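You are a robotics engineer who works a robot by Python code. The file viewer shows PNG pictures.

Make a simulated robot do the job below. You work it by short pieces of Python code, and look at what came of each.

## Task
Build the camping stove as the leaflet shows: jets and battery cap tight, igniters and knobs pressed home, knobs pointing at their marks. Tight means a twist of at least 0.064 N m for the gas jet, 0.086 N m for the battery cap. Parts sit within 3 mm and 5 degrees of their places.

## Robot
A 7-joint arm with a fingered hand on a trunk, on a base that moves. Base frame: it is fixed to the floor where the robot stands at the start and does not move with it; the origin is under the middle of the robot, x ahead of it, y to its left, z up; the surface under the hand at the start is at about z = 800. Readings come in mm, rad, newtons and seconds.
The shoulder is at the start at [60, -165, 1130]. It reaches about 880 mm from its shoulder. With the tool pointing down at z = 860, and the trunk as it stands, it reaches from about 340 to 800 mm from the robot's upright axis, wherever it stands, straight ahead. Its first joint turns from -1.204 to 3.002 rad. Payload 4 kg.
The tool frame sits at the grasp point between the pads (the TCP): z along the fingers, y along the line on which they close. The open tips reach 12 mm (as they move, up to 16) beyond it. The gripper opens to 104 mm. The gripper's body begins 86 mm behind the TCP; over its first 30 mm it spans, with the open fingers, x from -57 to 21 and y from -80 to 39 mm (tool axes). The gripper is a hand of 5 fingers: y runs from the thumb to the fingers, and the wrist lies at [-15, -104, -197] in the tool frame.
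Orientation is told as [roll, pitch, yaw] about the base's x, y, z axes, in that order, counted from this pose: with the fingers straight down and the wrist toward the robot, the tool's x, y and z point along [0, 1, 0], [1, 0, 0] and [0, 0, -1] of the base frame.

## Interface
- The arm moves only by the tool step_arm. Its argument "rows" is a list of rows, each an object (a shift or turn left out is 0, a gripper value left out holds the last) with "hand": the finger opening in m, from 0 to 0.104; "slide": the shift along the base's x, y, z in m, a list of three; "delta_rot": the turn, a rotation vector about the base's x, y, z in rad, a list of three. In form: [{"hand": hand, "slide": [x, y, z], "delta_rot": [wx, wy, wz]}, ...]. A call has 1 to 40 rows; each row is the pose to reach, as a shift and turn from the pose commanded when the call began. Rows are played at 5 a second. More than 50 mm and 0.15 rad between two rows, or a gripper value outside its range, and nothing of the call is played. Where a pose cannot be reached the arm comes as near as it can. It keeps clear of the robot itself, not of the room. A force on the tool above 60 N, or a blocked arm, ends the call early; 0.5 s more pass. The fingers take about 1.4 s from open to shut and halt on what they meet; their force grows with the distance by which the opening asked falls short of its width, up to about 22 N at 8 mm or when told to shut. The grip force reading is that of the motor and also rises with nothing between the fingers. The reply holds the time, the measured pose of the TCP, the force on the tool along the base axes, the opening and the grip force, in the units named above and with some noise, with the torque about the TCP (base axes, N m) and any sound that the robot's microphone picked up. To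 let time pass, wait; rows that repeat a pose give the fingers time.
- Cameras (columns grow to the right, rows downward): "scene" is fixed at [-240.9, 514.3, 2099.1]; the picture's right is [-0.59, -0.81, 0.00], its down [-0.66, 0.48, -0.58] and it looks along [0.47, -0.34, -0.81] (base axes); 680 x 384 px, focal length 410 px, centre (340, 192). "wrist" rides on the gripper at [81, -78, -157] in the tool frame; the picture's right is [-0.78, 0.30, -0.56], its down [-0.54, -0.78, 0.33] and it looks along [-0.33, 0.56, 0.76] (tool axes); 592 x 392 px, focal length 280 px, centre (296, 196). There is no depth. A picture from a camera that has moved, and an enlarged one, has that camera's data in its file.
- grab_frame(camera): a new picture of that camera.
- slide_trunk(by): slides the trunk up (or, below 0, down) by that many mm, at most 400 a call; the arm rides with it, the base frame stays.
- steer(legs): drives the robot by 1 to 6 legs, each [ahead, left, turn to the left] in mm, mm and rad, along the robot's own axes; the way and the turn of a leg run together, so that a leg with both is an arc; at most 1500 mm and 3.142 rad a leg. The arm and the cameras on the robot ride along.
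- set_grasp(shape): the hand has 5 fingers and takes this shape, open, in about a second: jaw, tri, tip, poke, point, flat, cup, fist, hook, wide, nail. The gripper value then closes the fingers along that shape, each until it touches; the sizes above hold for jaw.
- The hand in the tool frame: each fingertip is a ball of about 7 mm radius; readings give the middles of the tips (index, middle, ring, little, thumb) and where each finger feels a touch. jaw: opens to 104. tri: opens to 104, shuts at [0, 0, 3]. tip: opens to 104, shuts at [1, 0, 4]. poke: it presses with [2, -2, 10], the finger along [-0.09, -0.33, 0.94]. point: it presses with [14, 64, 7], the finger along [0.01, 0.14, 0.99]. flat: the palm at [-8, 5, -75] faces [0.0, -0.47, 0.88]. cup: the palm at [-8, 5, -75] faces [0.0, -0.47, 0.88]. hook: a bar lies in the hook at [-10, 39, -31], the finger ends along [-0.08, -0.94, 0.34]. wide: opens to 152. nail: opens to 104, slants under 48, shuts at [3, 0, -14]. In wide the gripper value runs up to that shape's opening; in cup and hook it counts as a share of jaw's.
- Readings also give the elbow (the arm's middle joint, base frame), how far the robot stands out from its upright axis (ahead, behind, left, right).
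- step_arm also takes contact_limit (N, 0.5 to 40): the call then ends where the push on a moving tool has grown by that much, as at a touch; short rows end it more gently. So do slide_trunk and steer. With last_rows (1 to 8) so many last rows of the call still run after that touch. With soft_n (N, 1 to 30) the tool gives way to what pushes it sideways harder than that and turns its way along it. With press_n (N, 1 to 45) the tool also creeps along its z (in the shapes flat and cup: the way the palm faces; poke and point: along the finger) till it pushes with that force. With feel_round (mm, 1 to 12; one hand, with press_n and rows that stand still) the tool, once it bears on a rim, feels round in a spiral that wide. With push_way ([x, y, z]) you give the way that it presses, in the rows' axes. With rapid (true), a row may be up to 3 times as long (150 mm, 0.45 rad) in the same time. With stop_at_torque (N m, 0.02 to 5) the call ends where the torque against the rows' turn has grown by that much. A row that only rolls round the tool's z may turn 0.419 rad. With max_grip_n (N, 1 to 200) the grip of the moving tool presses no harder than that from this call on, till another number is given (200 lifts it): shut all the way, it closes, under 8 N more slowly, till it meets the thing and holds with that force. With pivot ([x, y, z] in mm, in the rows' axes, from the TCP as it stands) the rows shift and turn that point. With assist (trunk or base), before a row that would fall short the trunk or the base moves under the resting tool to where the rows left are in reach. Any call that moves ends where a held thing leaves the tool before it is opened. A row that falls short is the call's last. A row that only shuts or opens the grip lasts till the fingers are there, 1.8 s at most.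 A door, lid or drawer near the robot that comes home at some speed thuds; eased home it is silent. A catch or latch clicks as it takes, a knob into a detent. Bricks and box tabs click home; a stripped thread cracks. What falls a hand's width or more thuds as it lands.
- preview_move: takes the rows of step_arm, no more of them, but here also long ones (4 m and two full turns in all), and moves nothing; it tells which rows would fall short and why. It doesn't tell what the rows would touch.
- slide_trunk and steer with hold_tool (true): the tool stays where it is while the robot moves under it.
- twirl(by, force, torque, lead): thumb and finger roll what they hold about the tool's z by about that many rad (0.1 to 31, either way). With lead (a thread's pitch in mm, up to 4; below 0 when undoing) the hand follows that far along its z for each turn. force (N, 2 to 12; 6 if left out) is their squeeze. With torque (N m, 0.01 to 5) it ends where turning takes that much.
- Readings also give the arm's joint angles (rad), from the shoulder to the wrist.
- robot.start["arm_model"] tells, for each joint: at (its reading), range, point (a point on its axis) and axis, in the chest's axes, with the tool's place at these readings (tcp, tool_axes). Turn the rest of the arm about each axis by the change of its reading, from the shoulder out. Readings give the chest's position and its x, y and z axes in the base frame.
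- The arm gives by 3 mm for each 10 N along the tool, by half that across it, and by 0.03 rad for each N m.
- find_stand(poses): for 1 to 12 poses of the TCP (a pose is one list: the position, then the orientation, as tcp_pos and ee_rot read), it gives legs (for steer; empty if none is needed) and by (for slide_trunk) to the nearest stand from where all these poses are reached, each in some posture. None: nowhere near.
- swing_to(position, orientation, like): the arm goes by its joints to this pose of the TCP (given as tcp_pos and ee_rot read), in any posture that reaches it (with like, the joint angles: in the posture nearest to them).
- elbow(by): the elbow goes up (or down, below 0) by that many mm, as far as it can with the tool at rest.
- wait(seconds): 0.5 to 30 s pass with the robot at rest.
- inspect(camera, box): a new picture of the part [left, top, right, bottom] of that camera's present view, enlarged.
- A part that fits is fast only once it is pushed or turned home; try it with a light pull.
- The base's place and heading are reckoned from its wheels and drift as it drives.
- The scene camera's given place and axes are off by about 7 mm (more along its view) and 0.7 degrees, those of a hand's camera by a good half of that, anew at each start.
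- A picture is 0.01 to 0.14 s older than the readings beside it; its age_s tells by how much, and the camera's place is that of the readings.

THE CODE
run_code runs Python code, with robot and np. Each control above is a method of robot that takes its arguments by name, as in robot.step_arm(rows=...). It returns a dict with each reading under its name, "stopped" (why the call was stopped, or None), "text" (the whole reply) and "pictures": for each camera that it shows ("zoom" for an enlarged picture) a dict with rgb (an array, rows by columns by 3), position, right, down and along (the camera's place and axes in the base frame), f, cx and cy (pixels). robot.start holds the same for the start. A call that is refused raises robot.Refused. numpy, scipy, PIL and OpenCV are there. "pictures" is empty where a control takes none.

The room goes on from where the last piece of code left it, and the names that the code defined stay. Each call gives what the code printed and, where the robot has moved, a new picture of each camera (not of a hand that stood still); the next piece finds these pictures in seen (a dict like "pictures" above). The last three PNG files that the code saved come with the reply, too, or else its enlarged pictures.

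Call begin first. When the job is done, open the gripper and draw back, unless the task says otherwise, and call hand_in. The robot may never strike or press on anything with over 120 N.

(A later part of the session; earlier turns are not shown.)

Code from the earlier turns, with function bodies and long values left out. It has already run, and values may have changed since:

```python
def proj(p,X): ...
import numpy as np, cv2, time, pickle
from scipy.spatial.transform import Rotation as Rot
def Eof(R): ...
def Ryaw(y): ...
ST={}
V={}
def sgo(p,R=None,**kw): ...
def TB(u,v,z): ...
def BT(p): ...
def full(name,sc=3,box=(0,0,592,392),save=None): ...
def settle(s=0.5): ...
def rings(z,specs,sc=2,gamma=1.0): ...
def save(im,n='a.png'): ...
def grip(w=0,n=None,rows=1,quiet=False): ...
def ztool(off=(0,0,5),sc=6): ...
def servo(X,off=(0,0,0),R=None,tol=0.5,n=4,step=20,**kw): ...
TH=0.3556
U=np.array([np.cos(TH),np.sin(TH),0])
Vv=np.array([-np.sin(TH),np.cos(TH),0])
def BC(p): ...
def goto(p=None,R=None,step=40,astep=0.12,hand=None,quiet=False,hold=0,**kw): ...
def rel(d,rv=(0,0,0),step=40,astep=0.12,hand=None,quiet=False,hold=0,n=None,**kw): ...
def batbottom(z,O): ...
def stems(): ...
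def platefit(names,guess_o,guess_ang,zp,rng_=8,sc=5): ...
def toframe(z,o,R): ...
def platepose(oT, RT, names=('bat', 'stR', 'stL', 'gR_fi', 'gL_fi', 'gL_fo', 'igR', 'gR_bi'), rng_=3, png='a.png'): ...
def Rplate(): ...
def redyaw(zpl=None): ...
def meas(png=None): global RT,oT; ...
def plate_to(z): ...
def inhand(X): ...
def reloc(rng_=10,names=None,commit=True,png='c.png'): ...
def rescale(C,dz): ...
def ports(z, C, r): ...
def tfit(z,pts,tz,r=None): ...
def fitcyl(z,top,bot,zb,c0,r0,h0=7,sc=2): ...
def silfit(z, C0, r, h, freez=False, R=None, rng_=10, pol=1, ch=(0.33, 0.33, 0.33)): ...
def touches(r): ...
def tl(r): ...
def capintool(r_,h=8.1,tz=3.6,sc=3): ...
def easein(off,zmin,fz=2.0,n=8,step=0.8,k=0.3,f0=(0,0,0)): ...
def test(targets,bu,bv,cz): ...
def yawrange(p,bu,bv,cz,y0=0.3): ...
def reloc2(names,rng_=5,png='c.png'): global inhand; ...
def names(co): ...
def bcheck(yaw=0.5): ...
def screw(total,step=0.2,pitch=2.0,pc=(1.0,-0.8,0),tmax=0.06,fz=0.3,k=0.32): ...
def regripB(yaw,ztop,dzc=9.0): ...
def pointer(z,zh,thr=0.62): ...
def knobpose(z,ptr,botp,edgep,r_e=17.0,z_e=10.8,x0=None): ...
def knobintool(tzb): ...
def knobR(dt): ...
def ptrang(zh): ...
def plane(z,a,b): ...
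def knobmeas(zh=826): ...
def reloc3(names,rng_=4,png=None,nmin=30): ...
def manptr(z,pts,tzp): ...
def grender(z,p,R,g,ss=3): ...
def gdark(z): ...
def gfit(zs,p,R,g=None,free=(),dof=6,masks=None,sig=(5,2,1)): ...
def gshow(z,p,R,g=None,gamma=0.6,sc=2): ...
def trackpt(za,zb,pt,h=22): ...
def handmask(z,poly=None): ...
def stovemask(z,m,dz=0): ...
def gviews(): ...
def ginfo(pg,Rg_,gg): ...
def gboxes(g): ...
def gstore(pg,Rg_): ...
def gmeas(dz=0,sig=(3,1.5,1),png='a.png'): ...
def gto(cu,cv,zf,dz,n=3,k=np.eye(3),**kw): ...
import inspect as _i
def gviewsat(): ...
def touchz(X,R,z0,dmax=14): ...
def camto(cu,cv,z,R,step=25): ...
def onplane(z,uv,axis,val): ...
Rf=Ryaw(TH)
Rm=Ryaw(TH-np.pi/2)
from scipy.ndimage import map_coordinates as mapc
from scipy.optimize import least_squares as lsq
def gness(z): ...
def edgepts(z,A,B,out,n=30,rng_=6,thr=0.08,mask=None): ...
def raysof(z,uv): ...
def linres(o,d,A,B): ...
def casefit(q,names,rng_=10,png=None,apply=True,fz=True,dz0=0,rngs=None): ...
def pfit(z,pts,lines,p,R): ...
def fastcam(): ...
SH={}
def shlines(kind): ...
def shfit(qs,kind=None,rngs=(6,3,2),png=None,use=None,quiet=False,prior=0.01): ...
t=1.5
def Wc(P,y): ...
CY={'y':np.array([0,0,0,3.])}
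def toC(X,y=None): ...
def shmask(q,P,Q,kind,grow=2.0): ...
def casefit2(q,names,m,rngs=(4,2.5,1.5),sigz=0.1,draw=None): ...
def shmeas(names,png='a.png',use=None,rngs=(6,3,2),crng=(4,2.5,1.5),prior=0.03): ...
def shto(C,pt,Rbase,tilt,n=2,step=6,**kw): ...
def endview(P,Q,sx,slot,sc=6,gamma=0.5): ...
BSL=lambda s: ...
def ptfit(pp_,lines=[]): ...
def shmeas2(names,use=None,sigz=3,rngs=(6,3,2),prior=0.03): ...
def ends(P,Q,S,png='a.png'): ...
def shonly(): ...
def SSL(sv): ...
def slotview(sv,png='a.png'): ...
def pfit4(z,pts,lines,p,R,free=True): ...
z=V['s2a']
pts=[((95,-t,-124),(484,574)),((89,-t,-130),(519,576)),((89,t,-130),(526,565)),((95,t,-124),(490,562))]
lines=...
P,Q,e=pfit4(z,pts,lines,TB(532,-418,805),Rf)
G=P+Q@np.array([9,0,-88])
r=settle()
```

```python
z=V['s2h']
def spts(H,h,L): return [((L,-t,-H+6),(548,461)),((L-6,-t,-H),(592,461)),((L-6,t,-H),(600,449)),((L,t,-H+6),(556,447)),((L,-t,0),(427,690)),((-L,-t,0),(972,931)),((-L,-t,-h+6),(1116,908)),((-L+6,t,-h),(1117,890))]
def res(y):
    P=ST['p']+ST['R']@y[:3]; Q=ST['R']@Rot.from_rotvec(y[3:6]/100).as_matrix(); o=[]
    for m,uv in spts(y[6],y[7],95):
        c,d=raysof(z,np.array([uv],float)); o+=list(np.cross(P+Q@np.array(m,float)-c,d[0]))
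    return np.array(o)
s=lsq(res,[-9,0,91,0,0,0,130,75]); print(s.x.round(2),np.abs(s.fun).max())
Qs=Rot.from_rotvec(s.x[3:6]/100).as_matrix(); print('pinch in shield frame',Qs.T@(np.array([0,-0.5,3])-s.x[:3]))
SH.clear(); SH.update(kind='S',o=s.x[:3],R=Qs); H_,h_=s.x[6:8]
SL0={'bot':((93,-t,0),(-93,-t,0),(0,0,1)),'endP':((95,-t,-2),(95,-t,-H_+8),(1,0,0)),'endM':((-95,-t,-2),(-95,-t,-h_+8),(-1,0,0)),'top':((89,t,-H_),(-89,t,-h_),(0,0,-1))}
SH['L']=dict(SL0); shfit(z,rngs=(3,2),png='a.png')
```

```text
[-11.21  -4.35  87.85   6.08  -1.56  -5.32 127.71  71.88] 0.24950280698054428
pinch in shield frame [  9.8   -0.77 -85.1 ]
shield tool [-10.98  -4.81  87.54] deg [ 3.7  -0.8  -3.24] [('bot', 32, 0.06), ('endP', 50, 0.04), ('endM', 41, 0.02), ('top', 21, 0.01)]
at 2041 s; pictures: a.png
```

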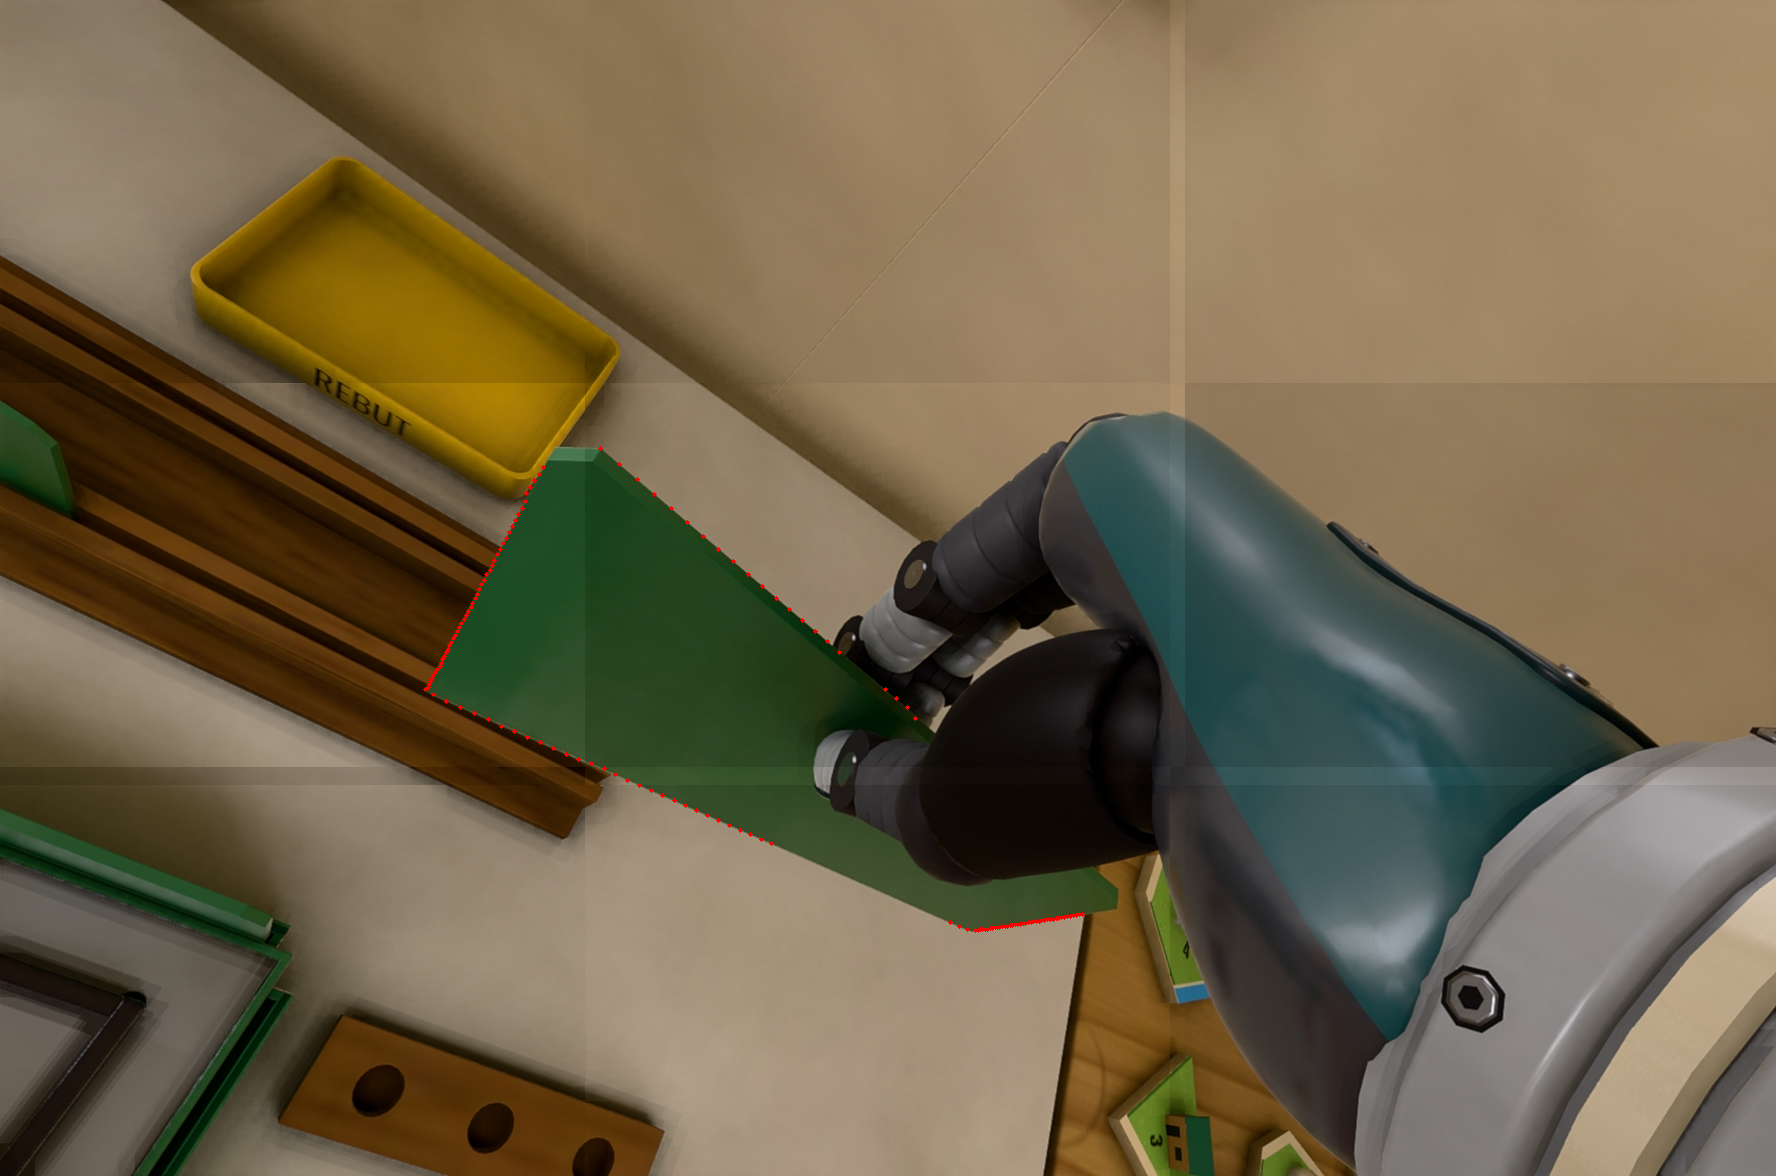

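```python
sgo(TB(330,-480,1062),Ryaw(TH-0.9),step=16,astep=0.07,quiet=True)
sgo(TB(320,-455,1030),Rm,step=14,astep=0.07,quiet=True); r=settle(); tl(r)
CY['y']=np.array([-1.5,0,0.5,1.4])
shto((66,-183.2,878),(95,0,0),Rm,-4,n=2,step=8,contact_limit=2)
r=settle(); tl(r); P,Q=shmeas(['pb','pr','right','front'],crng=(5,3,2),rngs=(8,4,2))
```

```text
2047.3 1030.6 [-0.15, 0.03, -0.99] 0.1 8.3 [[8.6, -1.1, 4.1], [-8.8, 0.4, 3.1], [1.8, -1.7, 2.9]] [[9.6, 4.7, 4.2], [-8.4, 6.8, 3.1], [0.7, -7.7, 2.4]]
servo 1 err [-0.39  0.4  -0.93] rot [-1.14  0.05  0.42] mrad
2052.2 970.7 [0.19, 0.08, -0.75] 0.1 7.8 [[9.1, 0.5, 4.1], [-9.6, 2.0, 3.2], [1.1, -2.7, 2.8]] [[9.6, 4.7, 4.2], [-8.6, 6.4, 3.6], [0.4, -7.2, 3.2]]
shield tool [-9.18 -4.51 87.86] deg [ 3.41  0.08 -3.67] [('bot', 31, 0.03), ('endP', 47, 0.01), ('endM', 26, 0.01), ('top', 21, 0.02)]
  case y [-1.97 -0.67  0.23  0.97] [('pb', 21, 0.15), ('pr', 70, 0.09), ('right', 55, 0.14), ('front', 14, 0.04)]
  corners + [  68.45 -182.61  879.09]  - [-121.25 -184.34  889.62]  top mid [ -20.86 -183.04  984.2 ]
at 2052 s; pictures: scene, wrist, a.png
```

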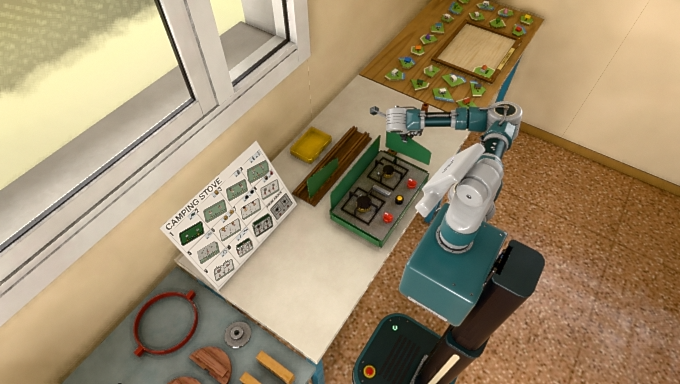

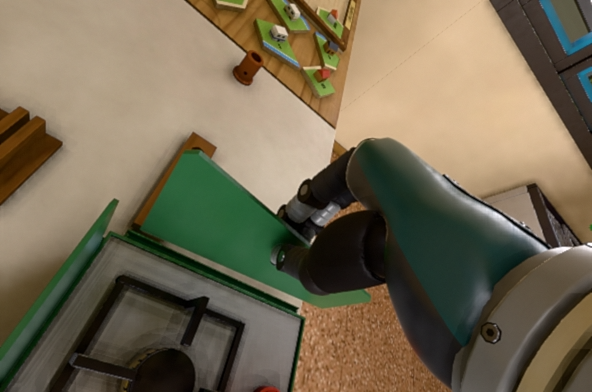

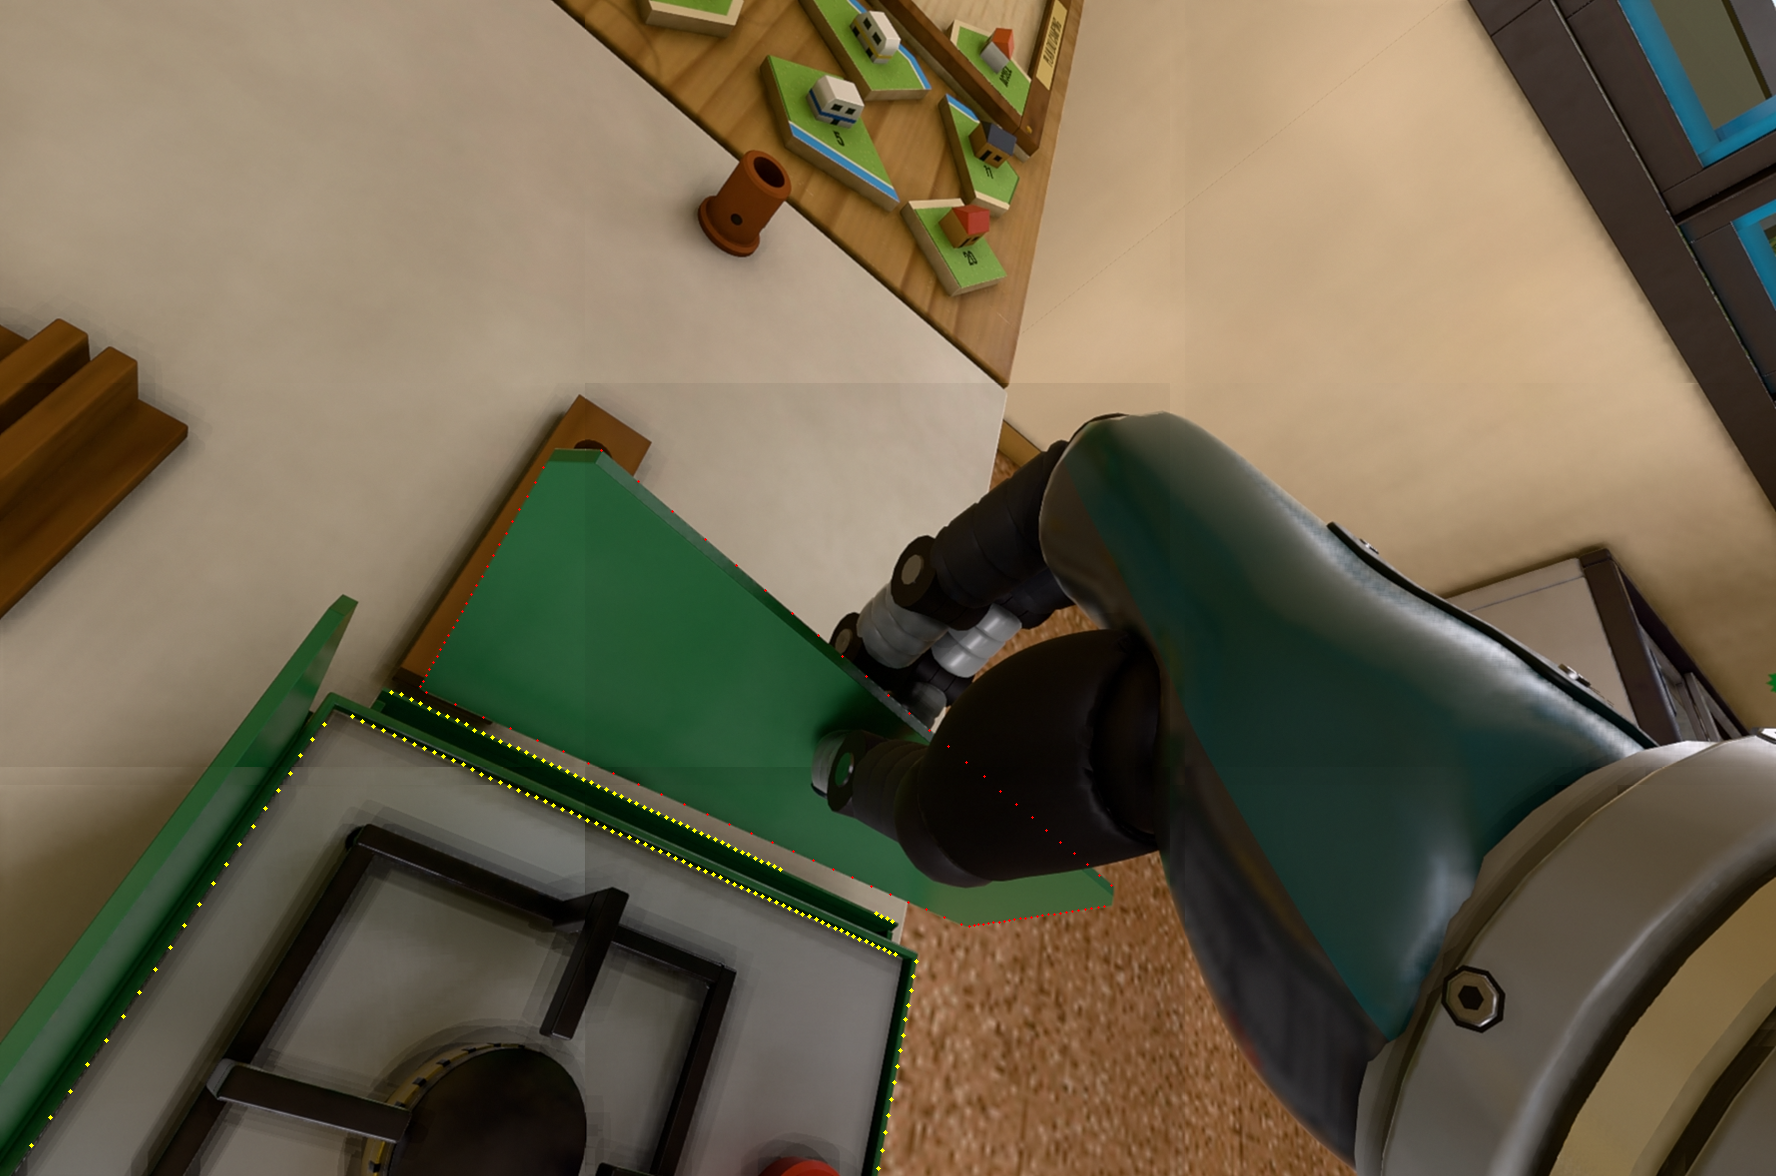

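```python
rel(-Vv*0.5+[0,0,-24],step=5,quiet=True,contact_limit=1.5); r=settle(); tl(r)
P,Q,a,b=shmeas2(['pb','pr','front'],sigz=0.2,rngs=(4,2.5,1.5)); ends(P,Q,SSL(-1))
```

```text
2054.1 945.8 [-0.25, 0.36, -0.64] 0.1 8.0 [[8.8, -0.2, 4.0], [-10.2, 2.1, 3.2], [0.6, -1.2, 2.8]] [[9.6, 4.7, 4.2], [-8.6, 6.4, 3.6], [0.4, -7.2, 3.2]]
shield tool [-8.92 -4.98 86.78] deg [ 3.4   0.29 -4.99] [('endP', 37, 0.01), ('top', 17, 0.05)]
  case y [-3.49  0.13  0.75  1.32] [('pb', 21, 0.08), ('pr', 39, 0.02), ('front', 13, 0.02)]
  corners + [  69.41 -180.59  855.59]  - [-120.21 -186.44  866.13]  top mid [ -19.86 -183.22  960.71]
at 2054 s; pictures: scene, wrist, a.png
```

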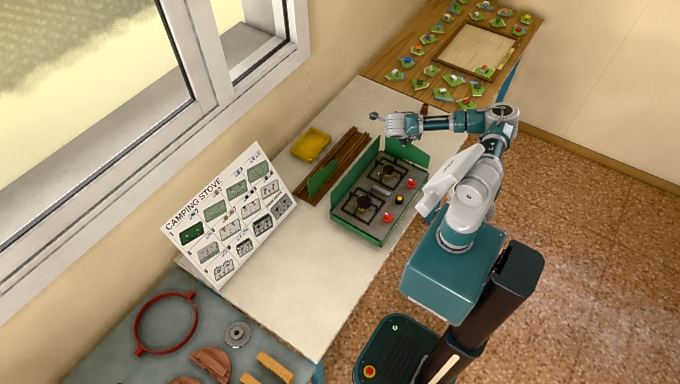

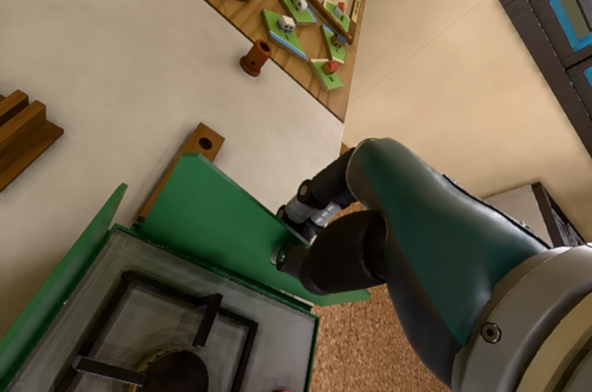

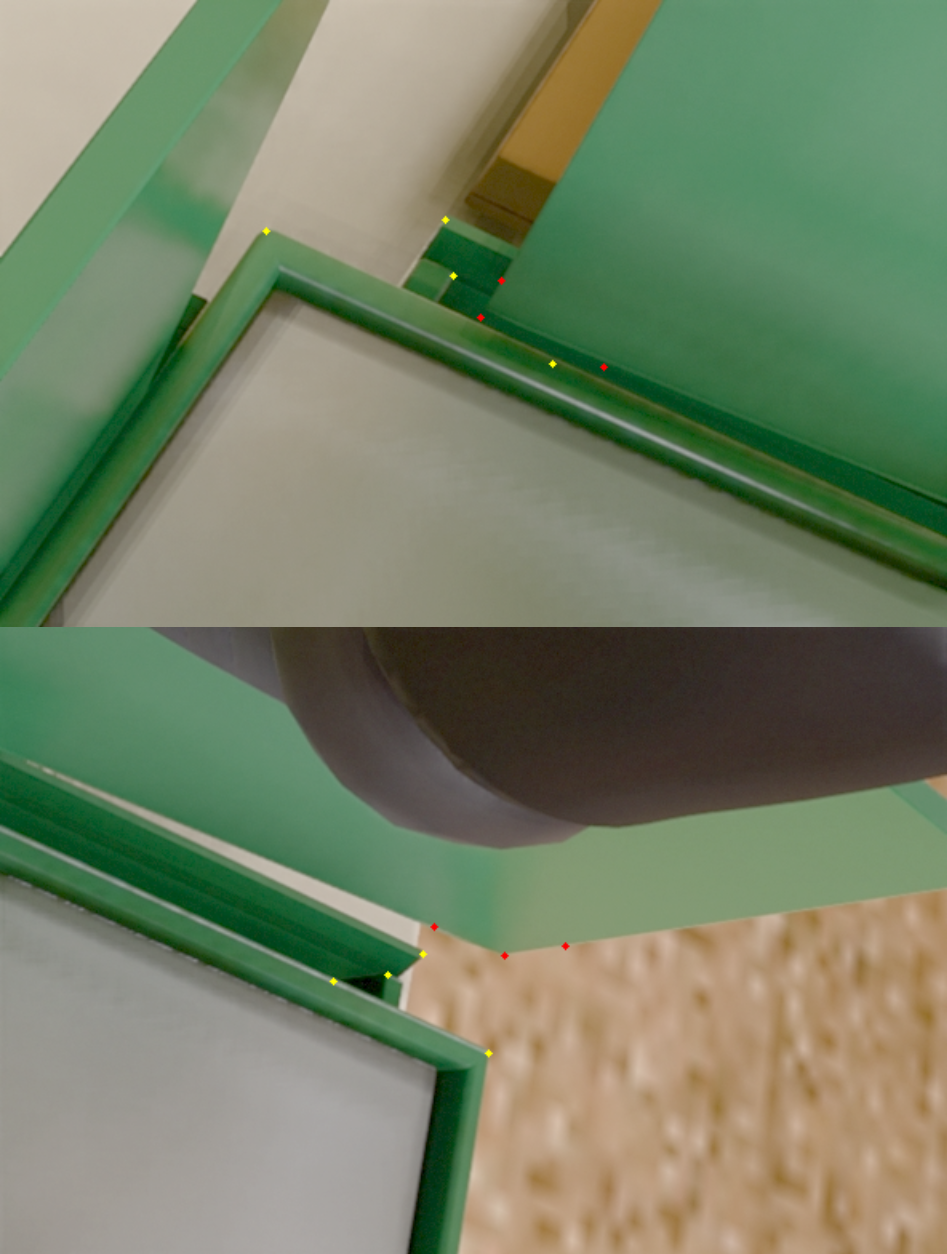

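```python
def edgepts2(z,A,B,out,n=30,rng_=6,thr=None,mask=None):
    if '_c' not in z: z['_c']=np.sqrt(cv2.GaussianBlur(z['rgb'].astype(np.float32),(0,0),1.0))
    Cc=z['_c']; H,W=Cc.shape[:2]; pts=[]
    for t_ in np.linspace(0,1,n):
        X=A+(B-A)*t_; a=np.array(proj(z,X)); d=np.array(proj(z,X+(B-A)/np.linalg.norm(B-A)))-a; nn=np.array([-d[1],d[0]])/np.linalg.norm(d)
        if nn@(np.array(proj(z,X+out))-a)<0: nn=-nn
        L=rng_*z['f']/((X-np.array(z['position']))@np.array(z['along'])); s=np.arange(-L-2,L+2,0.5); P=a+s[:,None]*nn
        if P.min()<3 or P[:,0].max()>W-4 or P[:,1].max()>H-4: continue
        if mask is not None and not mask[P[:,1].astype(int),P[:,0].astype(int)].all(): continue
        c=np.stack([mapc(Cc[...,k],[P[:,1],P[:,0]],order=1) for k in range(3)],1); gr=np.linalg.norm(np.gradient(c,axis=0),axis=1)
        if c[:3,1].mean()<c[:3,0].mean(): continue
        pk=[k for k in range(2,len(s)-2) if gr[k]>=gr[k-1] and gr[k]>gr[k+1] and gr[k]>0.16]
        if not pk: continue
        k=pk[0] if thr!='strong' else pk[int(np.argmax(gr[pk]))]
        lo=max(k-3,0); hi=k+4; w=np.clip(gr[lo:hi]-0.6*gr[k],0,None); pts.append(a+nn*(s[lo:hi]@w/w.sum()))
    return np.array(pts).reshape(-1,2)
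src=_i.getsource(shfit).replace("uv=edgepts(q_,P+Q@np.array(a,float),P+Q@np.array(b,float),Q@np.array(o,float),50,rr,mask=m)","uv=edgepts2(q_,P+Q@np.array(a,float),P+Q@np.array(b,float),Q@np.array(o,float),50,rr,thr='strong' if nm!='bot' else None,mask=m)").replace("m=handmask(q_)>0","m=handmask(q_,HP2)>0")
HP2=np.array([(268,243),(283,238),(276,205),(296,176),(345,140),(592,130),(592,392),(450,392),(400,330),(386,289),(325,299),(303,290),(296,282),(268,266)])
exec(src)
P,Q,a,b=shmeas2(['pb','pr','front'],sigz=0.2,rngs=(3,2,1.5))
pv=P-ST['p']; yawerr=np.arctan2(a[1]-b[1],a[0]-b[0]); dv=-183.2-(a[1]+b[1])/2; print(np.degrees(yawerr),dv)
rel(Vv*dv,(0,0,-yawerr),n=2,quiet=True,pivot=[float(x) for x in pv]); settle()
P,Q,a,b=shmeas2(['pb','pr','front'],sigz=0.2,rngs=(3,2,1.5)); ends(P,Q,SSL(-1))
```

```text
shield tool [-8.79 -4.6  87.62] deg [ 3.39  0.36 -4.91] [('bot', 50, 0.19), ('endP', 50, 0.04), ('endM', 50, 0.02), ('top', 16, 0.04)]
  case y [-3.49  0.13  0.75  1.33] [('pb', 21, 0.07), ('pr', 38, 0.02), ('front', 13, 0.02)]
  corners + [  69.48 -181.15  854.88]  - [-120.16 -186.74  865.2 ]  top mid [ -19.91 -183.65  959.9 ]
1.6898139756614663 0.7452047042534389
shield tool [-8.73 -4.46 88.42] deg [ 3.48  0.39 -4.83] [('bot', 50, 0.08), ('endP', 50, 0.04), ('endM', 50, 0.04), ('top', 16, 0.02)]
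  case y [-1.84 -0.08  0.3   0.9 ] [('pb', 20, 0.05), ('pr', 32, 0.02), ('front', 14, 0.02)]
  corners + [  69.32 -183.43  854.31]  - [-120.42 -184.67  864.16]  top mid [ -20.37 -184.04  959.1 ]
at 2055 s; pictures: scene, wrist, a.png
```

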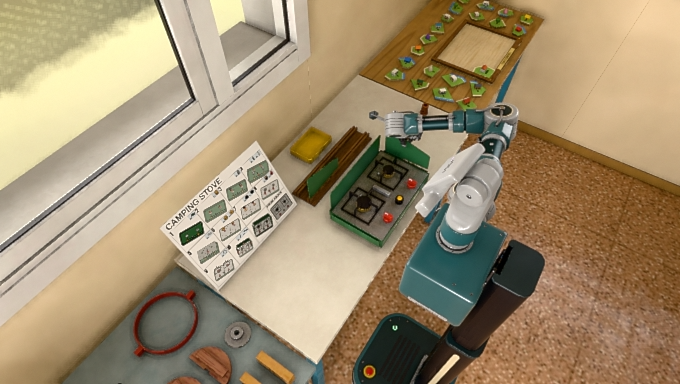

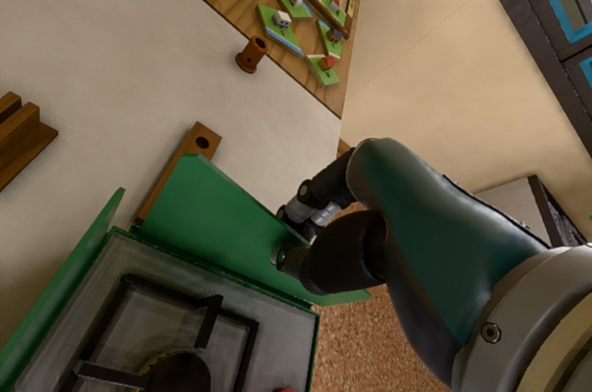

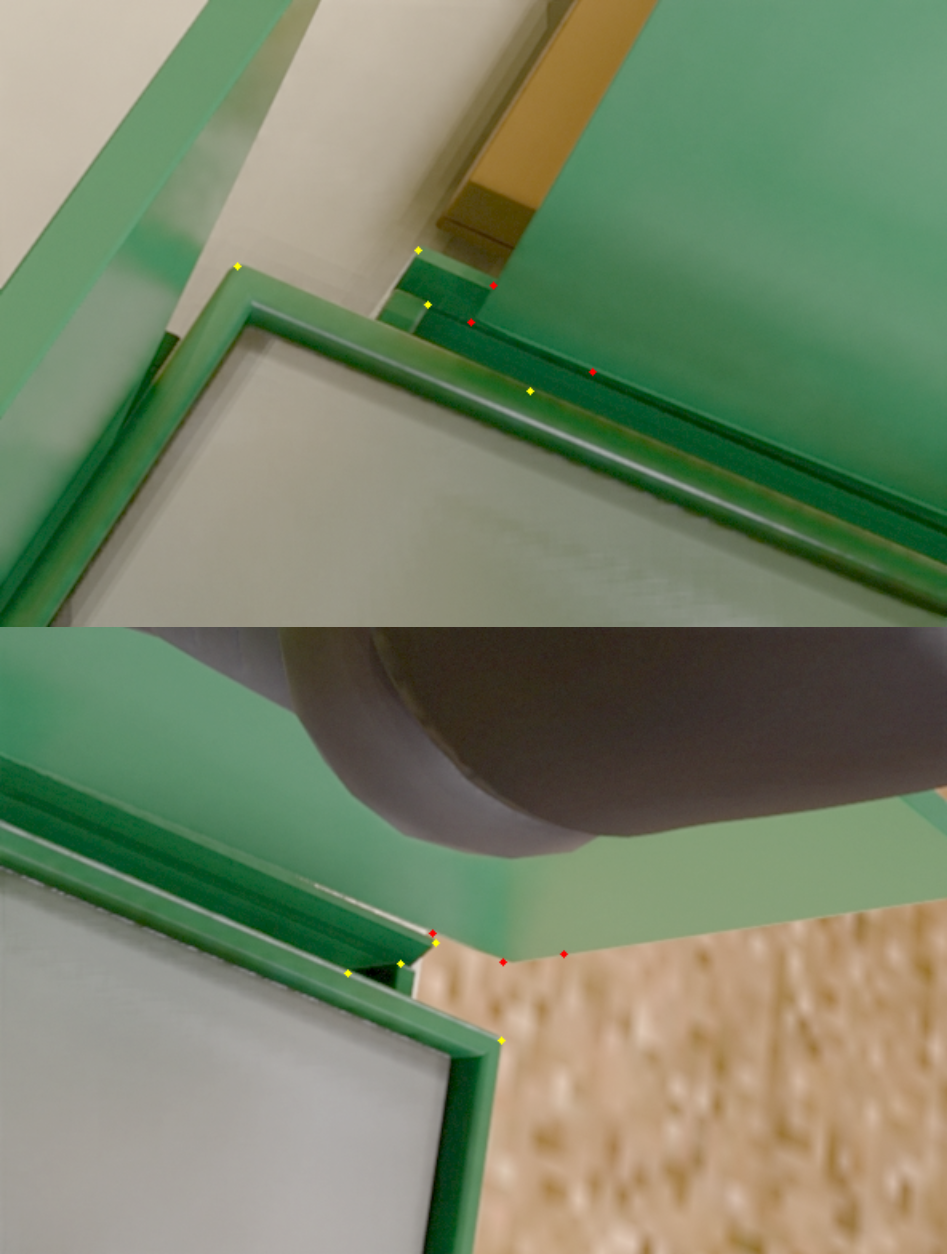

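```python
rel(Vv*0.7+[0,0,-12],step=2.5,quiet=True); r=settle(); tl(r)
SH['L']=dict(SL0); SH['L']['bot']=((-82,-t,0),(-94,-t,0),(0,0,1)); SH['L']['endP']=((95,-t,-35),(95,-t,-H_+8),(1,0,0))
P,Q,a,b=shmeas2(['pb','pr','front'],sigz=0.2,rngs=(3,2,1.5),prior=0.1); ends(P,Q,SSL(-1))
```

```text
2057.2 933.8 [-0.04, 0.07, -1.21] 0.1 8.0 [[9.8, -0.5, 4.8], [-9.4, 2.2, 3.0], [1.2, -2.6, 3.0]] [[9.6, 4.7, 4.2], [-8.6, 6.4, 3.6], [0.4, -7.2, 3.2]]
shield tool [-8.84 -4.39 87.28] deg [ 3.22  0.33 -5.03] [('bot', 50, 0.49), ('endP', 50, 0.02), ('endM', 50, 0.02), ('top', 15, 0.06)]
  case y [-2.48  0.58  0.47  1.12] [('pb', 20, 0.11), ('pr', 19, 0.07), ('front', 13, 0.03)]
  corners + [  68.39 -182.21  842.94]  - [-121.31 -184.03  853.42]  top mid [ -20.94 -182.85  948.03]
at 2057 s; pictures: scene, wrist, a.png
```

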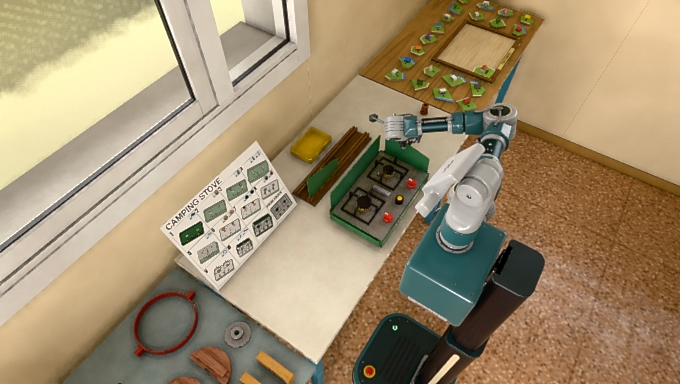

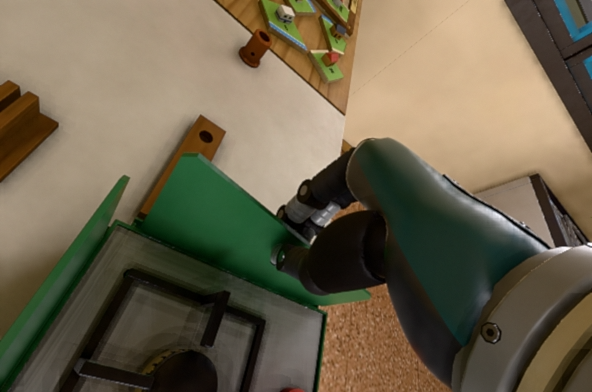

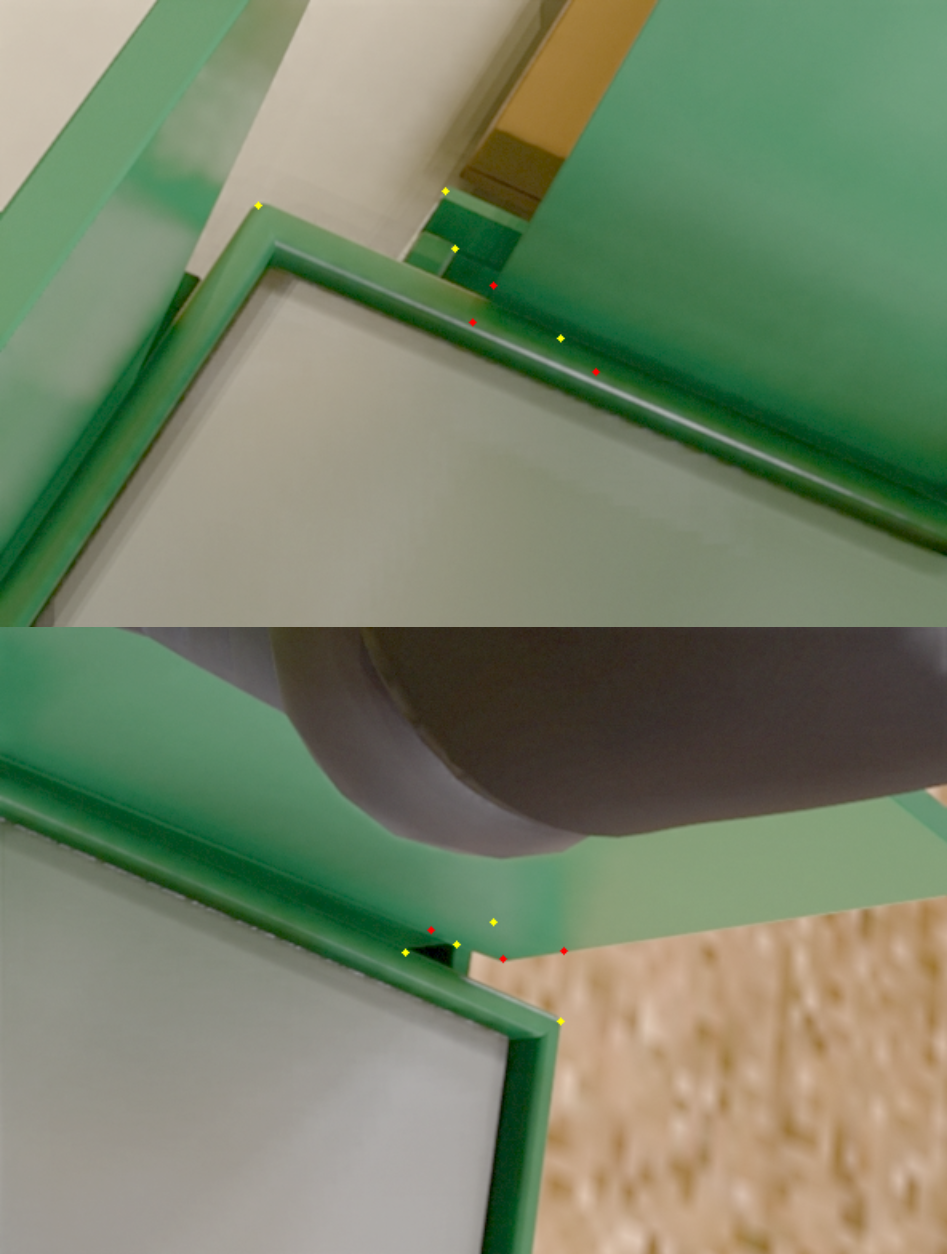

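```python
rel(U*3.5+Vv*0.5,step=1.5,quiet=True); r=settle(); tl(r)
P,Q,a,b=shmeas2(['pb','pr','front'],sigz=0.2,rngs=(3,2,1.5),prior=0.1)
if b[0]>-119.6:
    rel((0,0,-12),step=2,quiet=True,contact_limit=2.5); r=settle(); tl(r)
    SH['L']['endM']=((-95,-t,-30),(-95,-t,-h_+8),(-1,0,0)); SH['L']['endP']=((95,-t,-50),(95,-t,-H_+8),(1,0,0))
    P,Q,a,b=shmeas2(['pb','pr','front'],sigz=0.2,rngs=(3,2,1.5),prior=0.1,use=['endP','endM','top'])
ends(P,Q,SSL(-1))
```

```text
2058.6 933.5 [-0.28, -0.11, -0.98] 0.1 7.9 [[8.9, 0.4, 3.2], [-10.3, 2.3, 3.1], [0.8, -2.0, 2.4]] [[9.6, 4.7, 4.2], [-8.6, 6.4, 3.6], [0.4, -7.2, 3.2]]
shield tool [-8.84 -4.64 86.5 ] deg [ 3.19  0.37 -5.22] [('bot', 50, 0.39), ('endP', 50, 0.02), ('endM', 50, 0.02), ('top', 15, 0.09)]
  case y [-2.18 -0.02  0.16  1.35] [('pb', 20, 0.07), ('pr', 11, 0.09), ('front', 13, 0.02)]
  corners + [  71.66 -180.76  843.78]  - [-118.06 -183.41  853.86]  top mid [ -17.9  -181.59  948.68]
2060.9 922.3 [-0.37, -0.21, -0.72] 0.1 7.7 [[8.9, 0.5, 4.4], [-10.0, 2.4, 2.7], [1.6, -2.0, 3.0]] [[9.6, 4.7, 4.2], [-8.6, 6.4, 3.6], [0.4, -7.2, 3.2]]
shield tool [-9.58 -3.86 88.34] deg [ 3.17 -0.19 -4.64] [('endP', 50, 0.01), ('endM', 50, 0.03), ('top', 16, 0.02)]
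  case y [-1.35 -0.3  -0.22  1.12] [('pb', 20, 0.07), ('pr', 10, 0.09), ('front', 13, 0.03)]
  corners + [  71.3  -182.75  829.82]  - [-118.34 -183.54  841.48]  top mid [ -17.39 -182.66  935.46]
at 2061 s; pictures: scene, wrist, a.png
```

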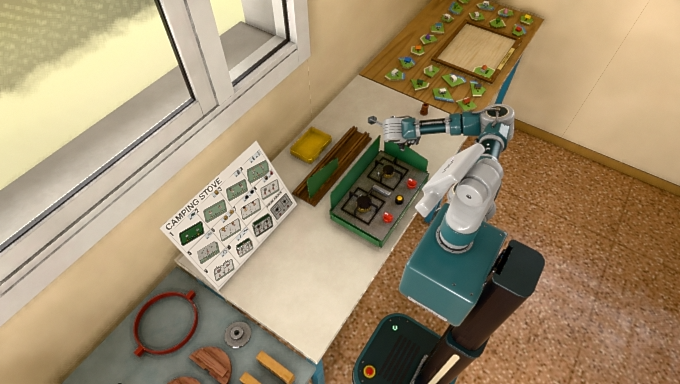

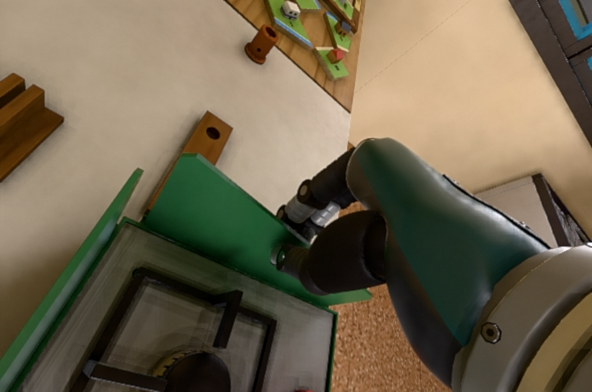

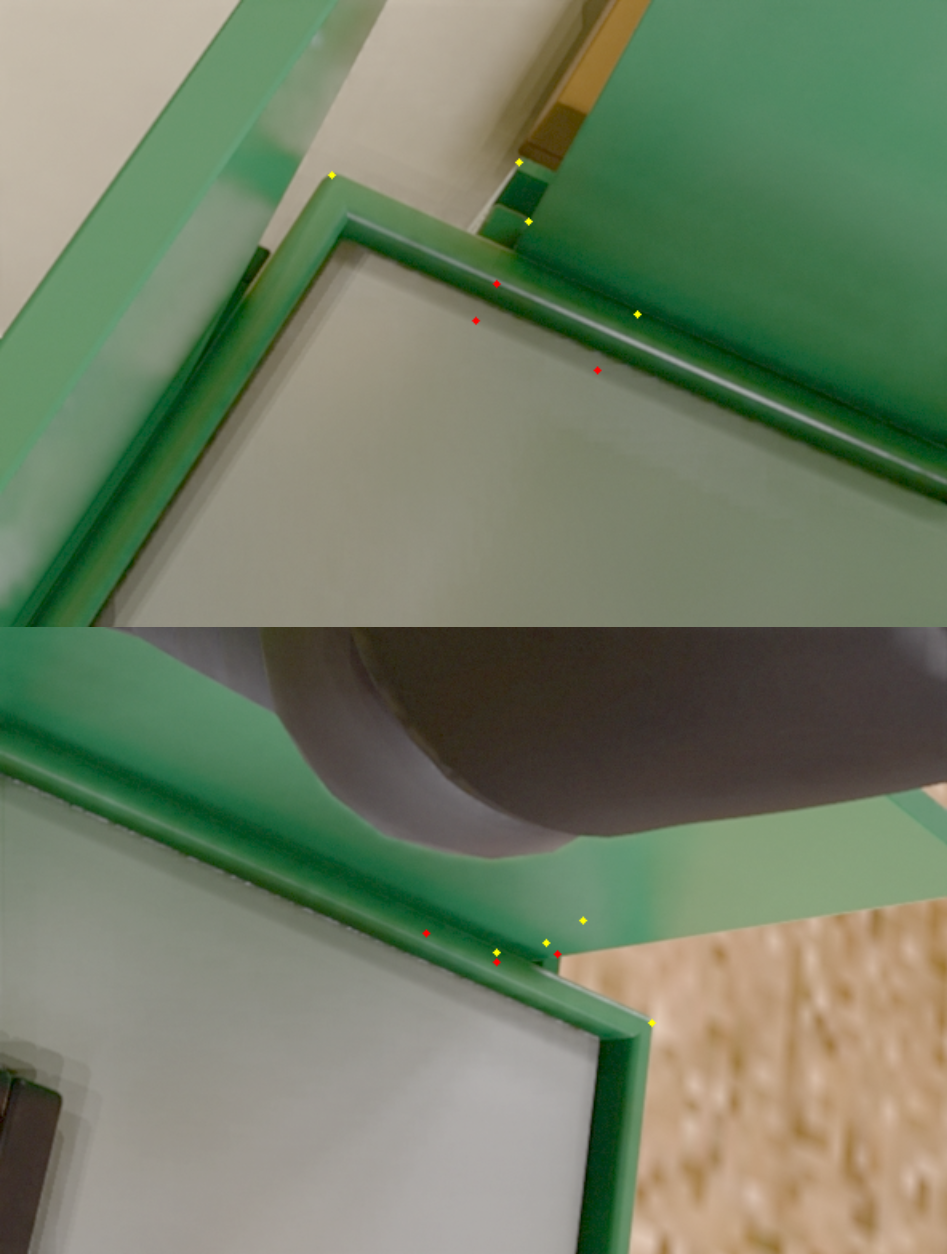

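```python
r=settle(); tl(r); print(BC(ST['p']),Eof(ST['R']))
P,Q,a,b=shmeas2(['pb','pr','front'],sigz=0.2,rngs=(3,2,1.5),prior=0.1,use=['endP','endM','top']); ends(P,Q,SSL(-1))
```

```text
2061.4 922.3 [0.31, -0.08, -1.0] 0.1 8.1 [[9.6, -0.1, 3.7], [-9.6, 1.3, 2.8], [1.5, -1.9, 3.0]] [[9.6, 4.7, 4.2], [-8.6, 6.4, 3.6], [0.4, -7.2, 3.2]]
[ -10.52 -182.71  922.27] [-0.06 -0.06 -1.29]
shield tool [-9.63 -3.87 88.54] deg [ 3.23 -0.23 -4.62] [('endP', 50, 0.01), ('endM', 50, 0.02), ('top', 16, 0.01)]
  case y [-1.4  -0.34 -0.18  1.12] [('pb', 20, 0.08), ('pr', 10, 0.07), ('front', 13, 0.03)]
  corners + [  71.25 -182.77  829.55]  - [-118.38 -183.44  841.34]  top mid [ -17.36 -182.72  935.25]
at 2061 s; pictures: scene, wrist, a.png
```

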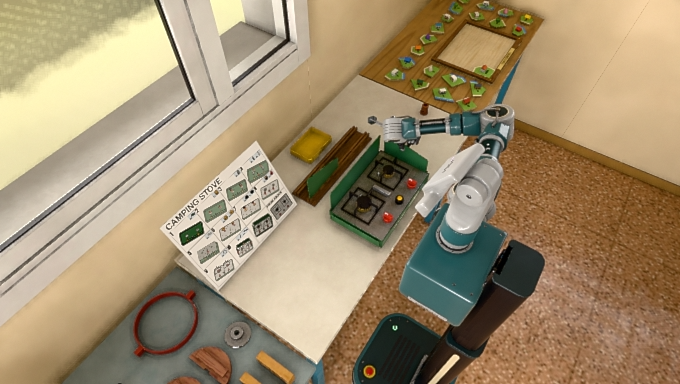

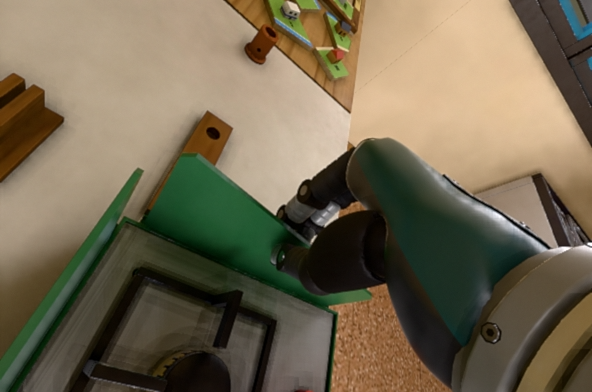

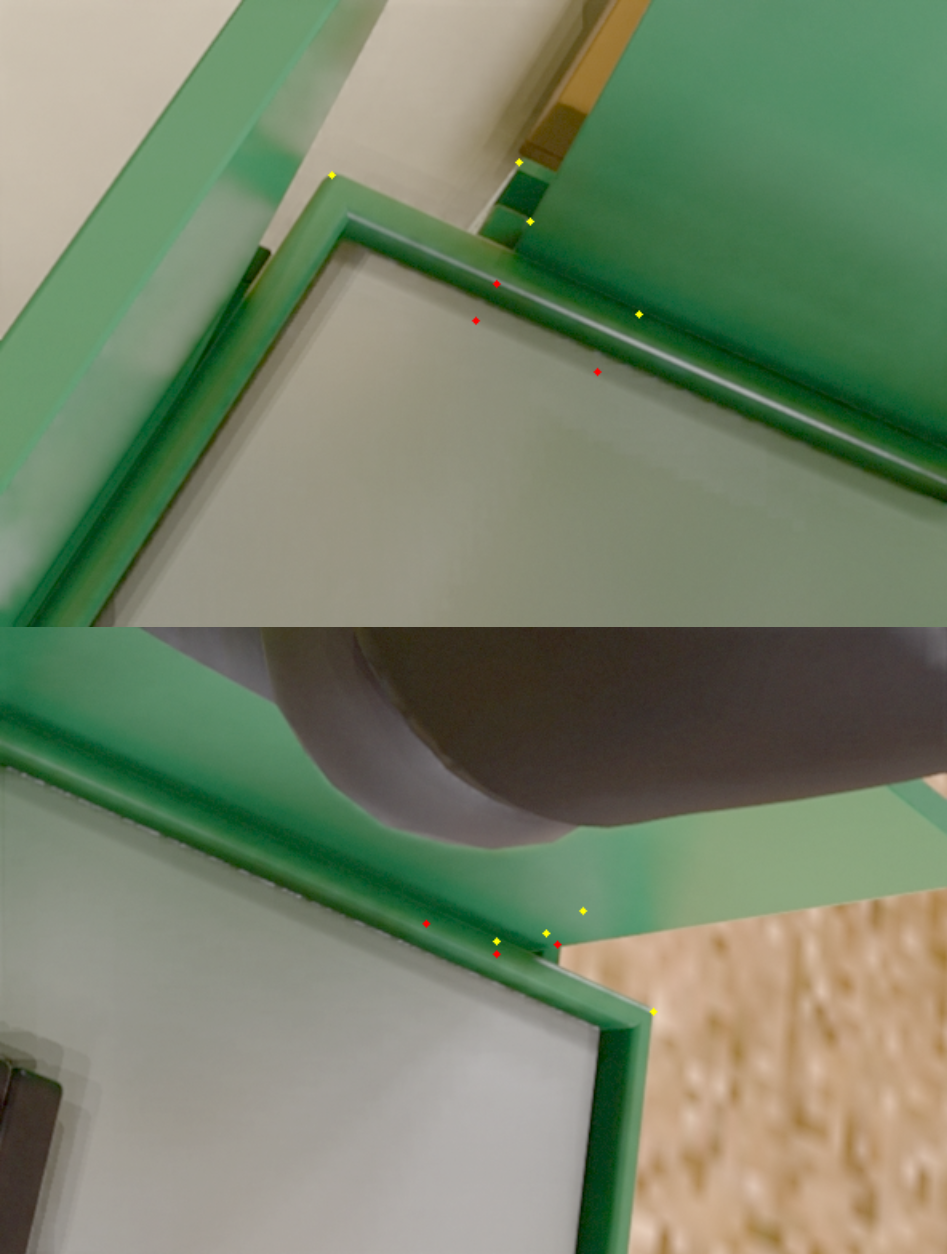

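```python
pv=(P+Q@np.array([0,0,-6]))-ST['p']
rel(-U*0.7+[0,0,-5],-Vv*np.radians(3.5),n=6,quiet=True,pivot=[float(x) for x in pv]); r=settle(); tl(r)
SH['L']['endM']=((-95,-t,-40),(-95,-t,-h_+8),(-1,0,0)); SH['L']['endP']=((95,-t,-60),(95,-t,-H_+8),(1,0,0))
P,Q,a,b=shmeas2(['pb','pr','front'],sigz=0.2,rngs=(3,2,1.5),prior=0.1,use=['endP','endM','top'])
r=rel((0,0,-15),step=1.5,contact_limit=2.5,quiet=True); r=settle(); tl(r)
P,Q,a,b=shmeas2(['pb','pr','front'],sigz=0.2,rngs=(3,2,1.5),prior=0.1,use=['endP','endM','top']); ends(P,Q,SSL(-1))
```

```text
2063.4 918.0 [0.12, 0.14, -0.65] 0.1 7.9 [[9.3, 0.0, 3.6], [-10.3, 1.4, 2.7], [0.9, -1.5, 3.0]] [[9.6, 4.7, 4.2], [-8.6, 6.4, 3.6], [0.4, -7.2, 3.2]]
shield tool [-9.04 -4.28 88.62] deg [ 3.48  0.17 -4.64] [('endP', 50, 0.01), ('endM', 50, 0.03), ('top', 16, 0.01)]
  case y [-2.03 -0.22  0.09  1.31] [('pb', 20, 0.06), ('pr', 8, 0.05), ('front', 13, 0.03)]
  corners + [  71.17 -183.4   831.04]  - [-118.82 -183.35  829.97]  top mid [ -24.39 -182.81  930.5 ]
 t 2065.9 p [ 459.5 -310.1  909.2] e [ 0.01 -0.07 -1.3 ] raw [454.6, -297.2, 908.8] F [0.2, 0.5, -0.1] T [0.02, 0.01, -0.01] w 0.1 g 7.7 stop: stopped in row 10: the force on the tool changed by as much as was asked; the commanded pose now lies on the row's line, as far along as the tool got
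    | touch: [[9.3, 0.2, 3.9], [-9.4, 2.9, 3.9], -, -, [0.7, -1.9, 2.3]]
    | stops so far: 1, the hardest at 63 N
    | stopped in row 10: the force on the tool changed by as much as was asked; the commanded pose now lies on the row's line, as far along as the tool got
2066.4 908.5 [0.0, -0.29, 0.39] 0.1 7.9 [[9.1, 0.4, 3.7], [-10.0, 1.9, 2.1], [0.9, -2.0, 2.4]] [[9.6, 4.7, 4.2], [-8.6, 6.4, 3.6], [0.4, -7.2, 3.2]]
shield tool [-9.41 -3.8  88.77] deg [ 3.26 -0.08 -4.66] [('endP', 50, 0.01), ('endM', 50, 0.03), ('top', 16, 0.02)]
  case y [-2.17  0.15  0.24  0.99] [('pb', 20, 0.04), ('pr', 8, 0.04), ('front', 13, 0.02)]
  corners + [  71.33 -183.11  820.76]  - [-118.67 -183.15  820.46]  top mid [ -23.82 -182.27  920.61]
at 2066 s; pictures: scene, wrist, a.png
```

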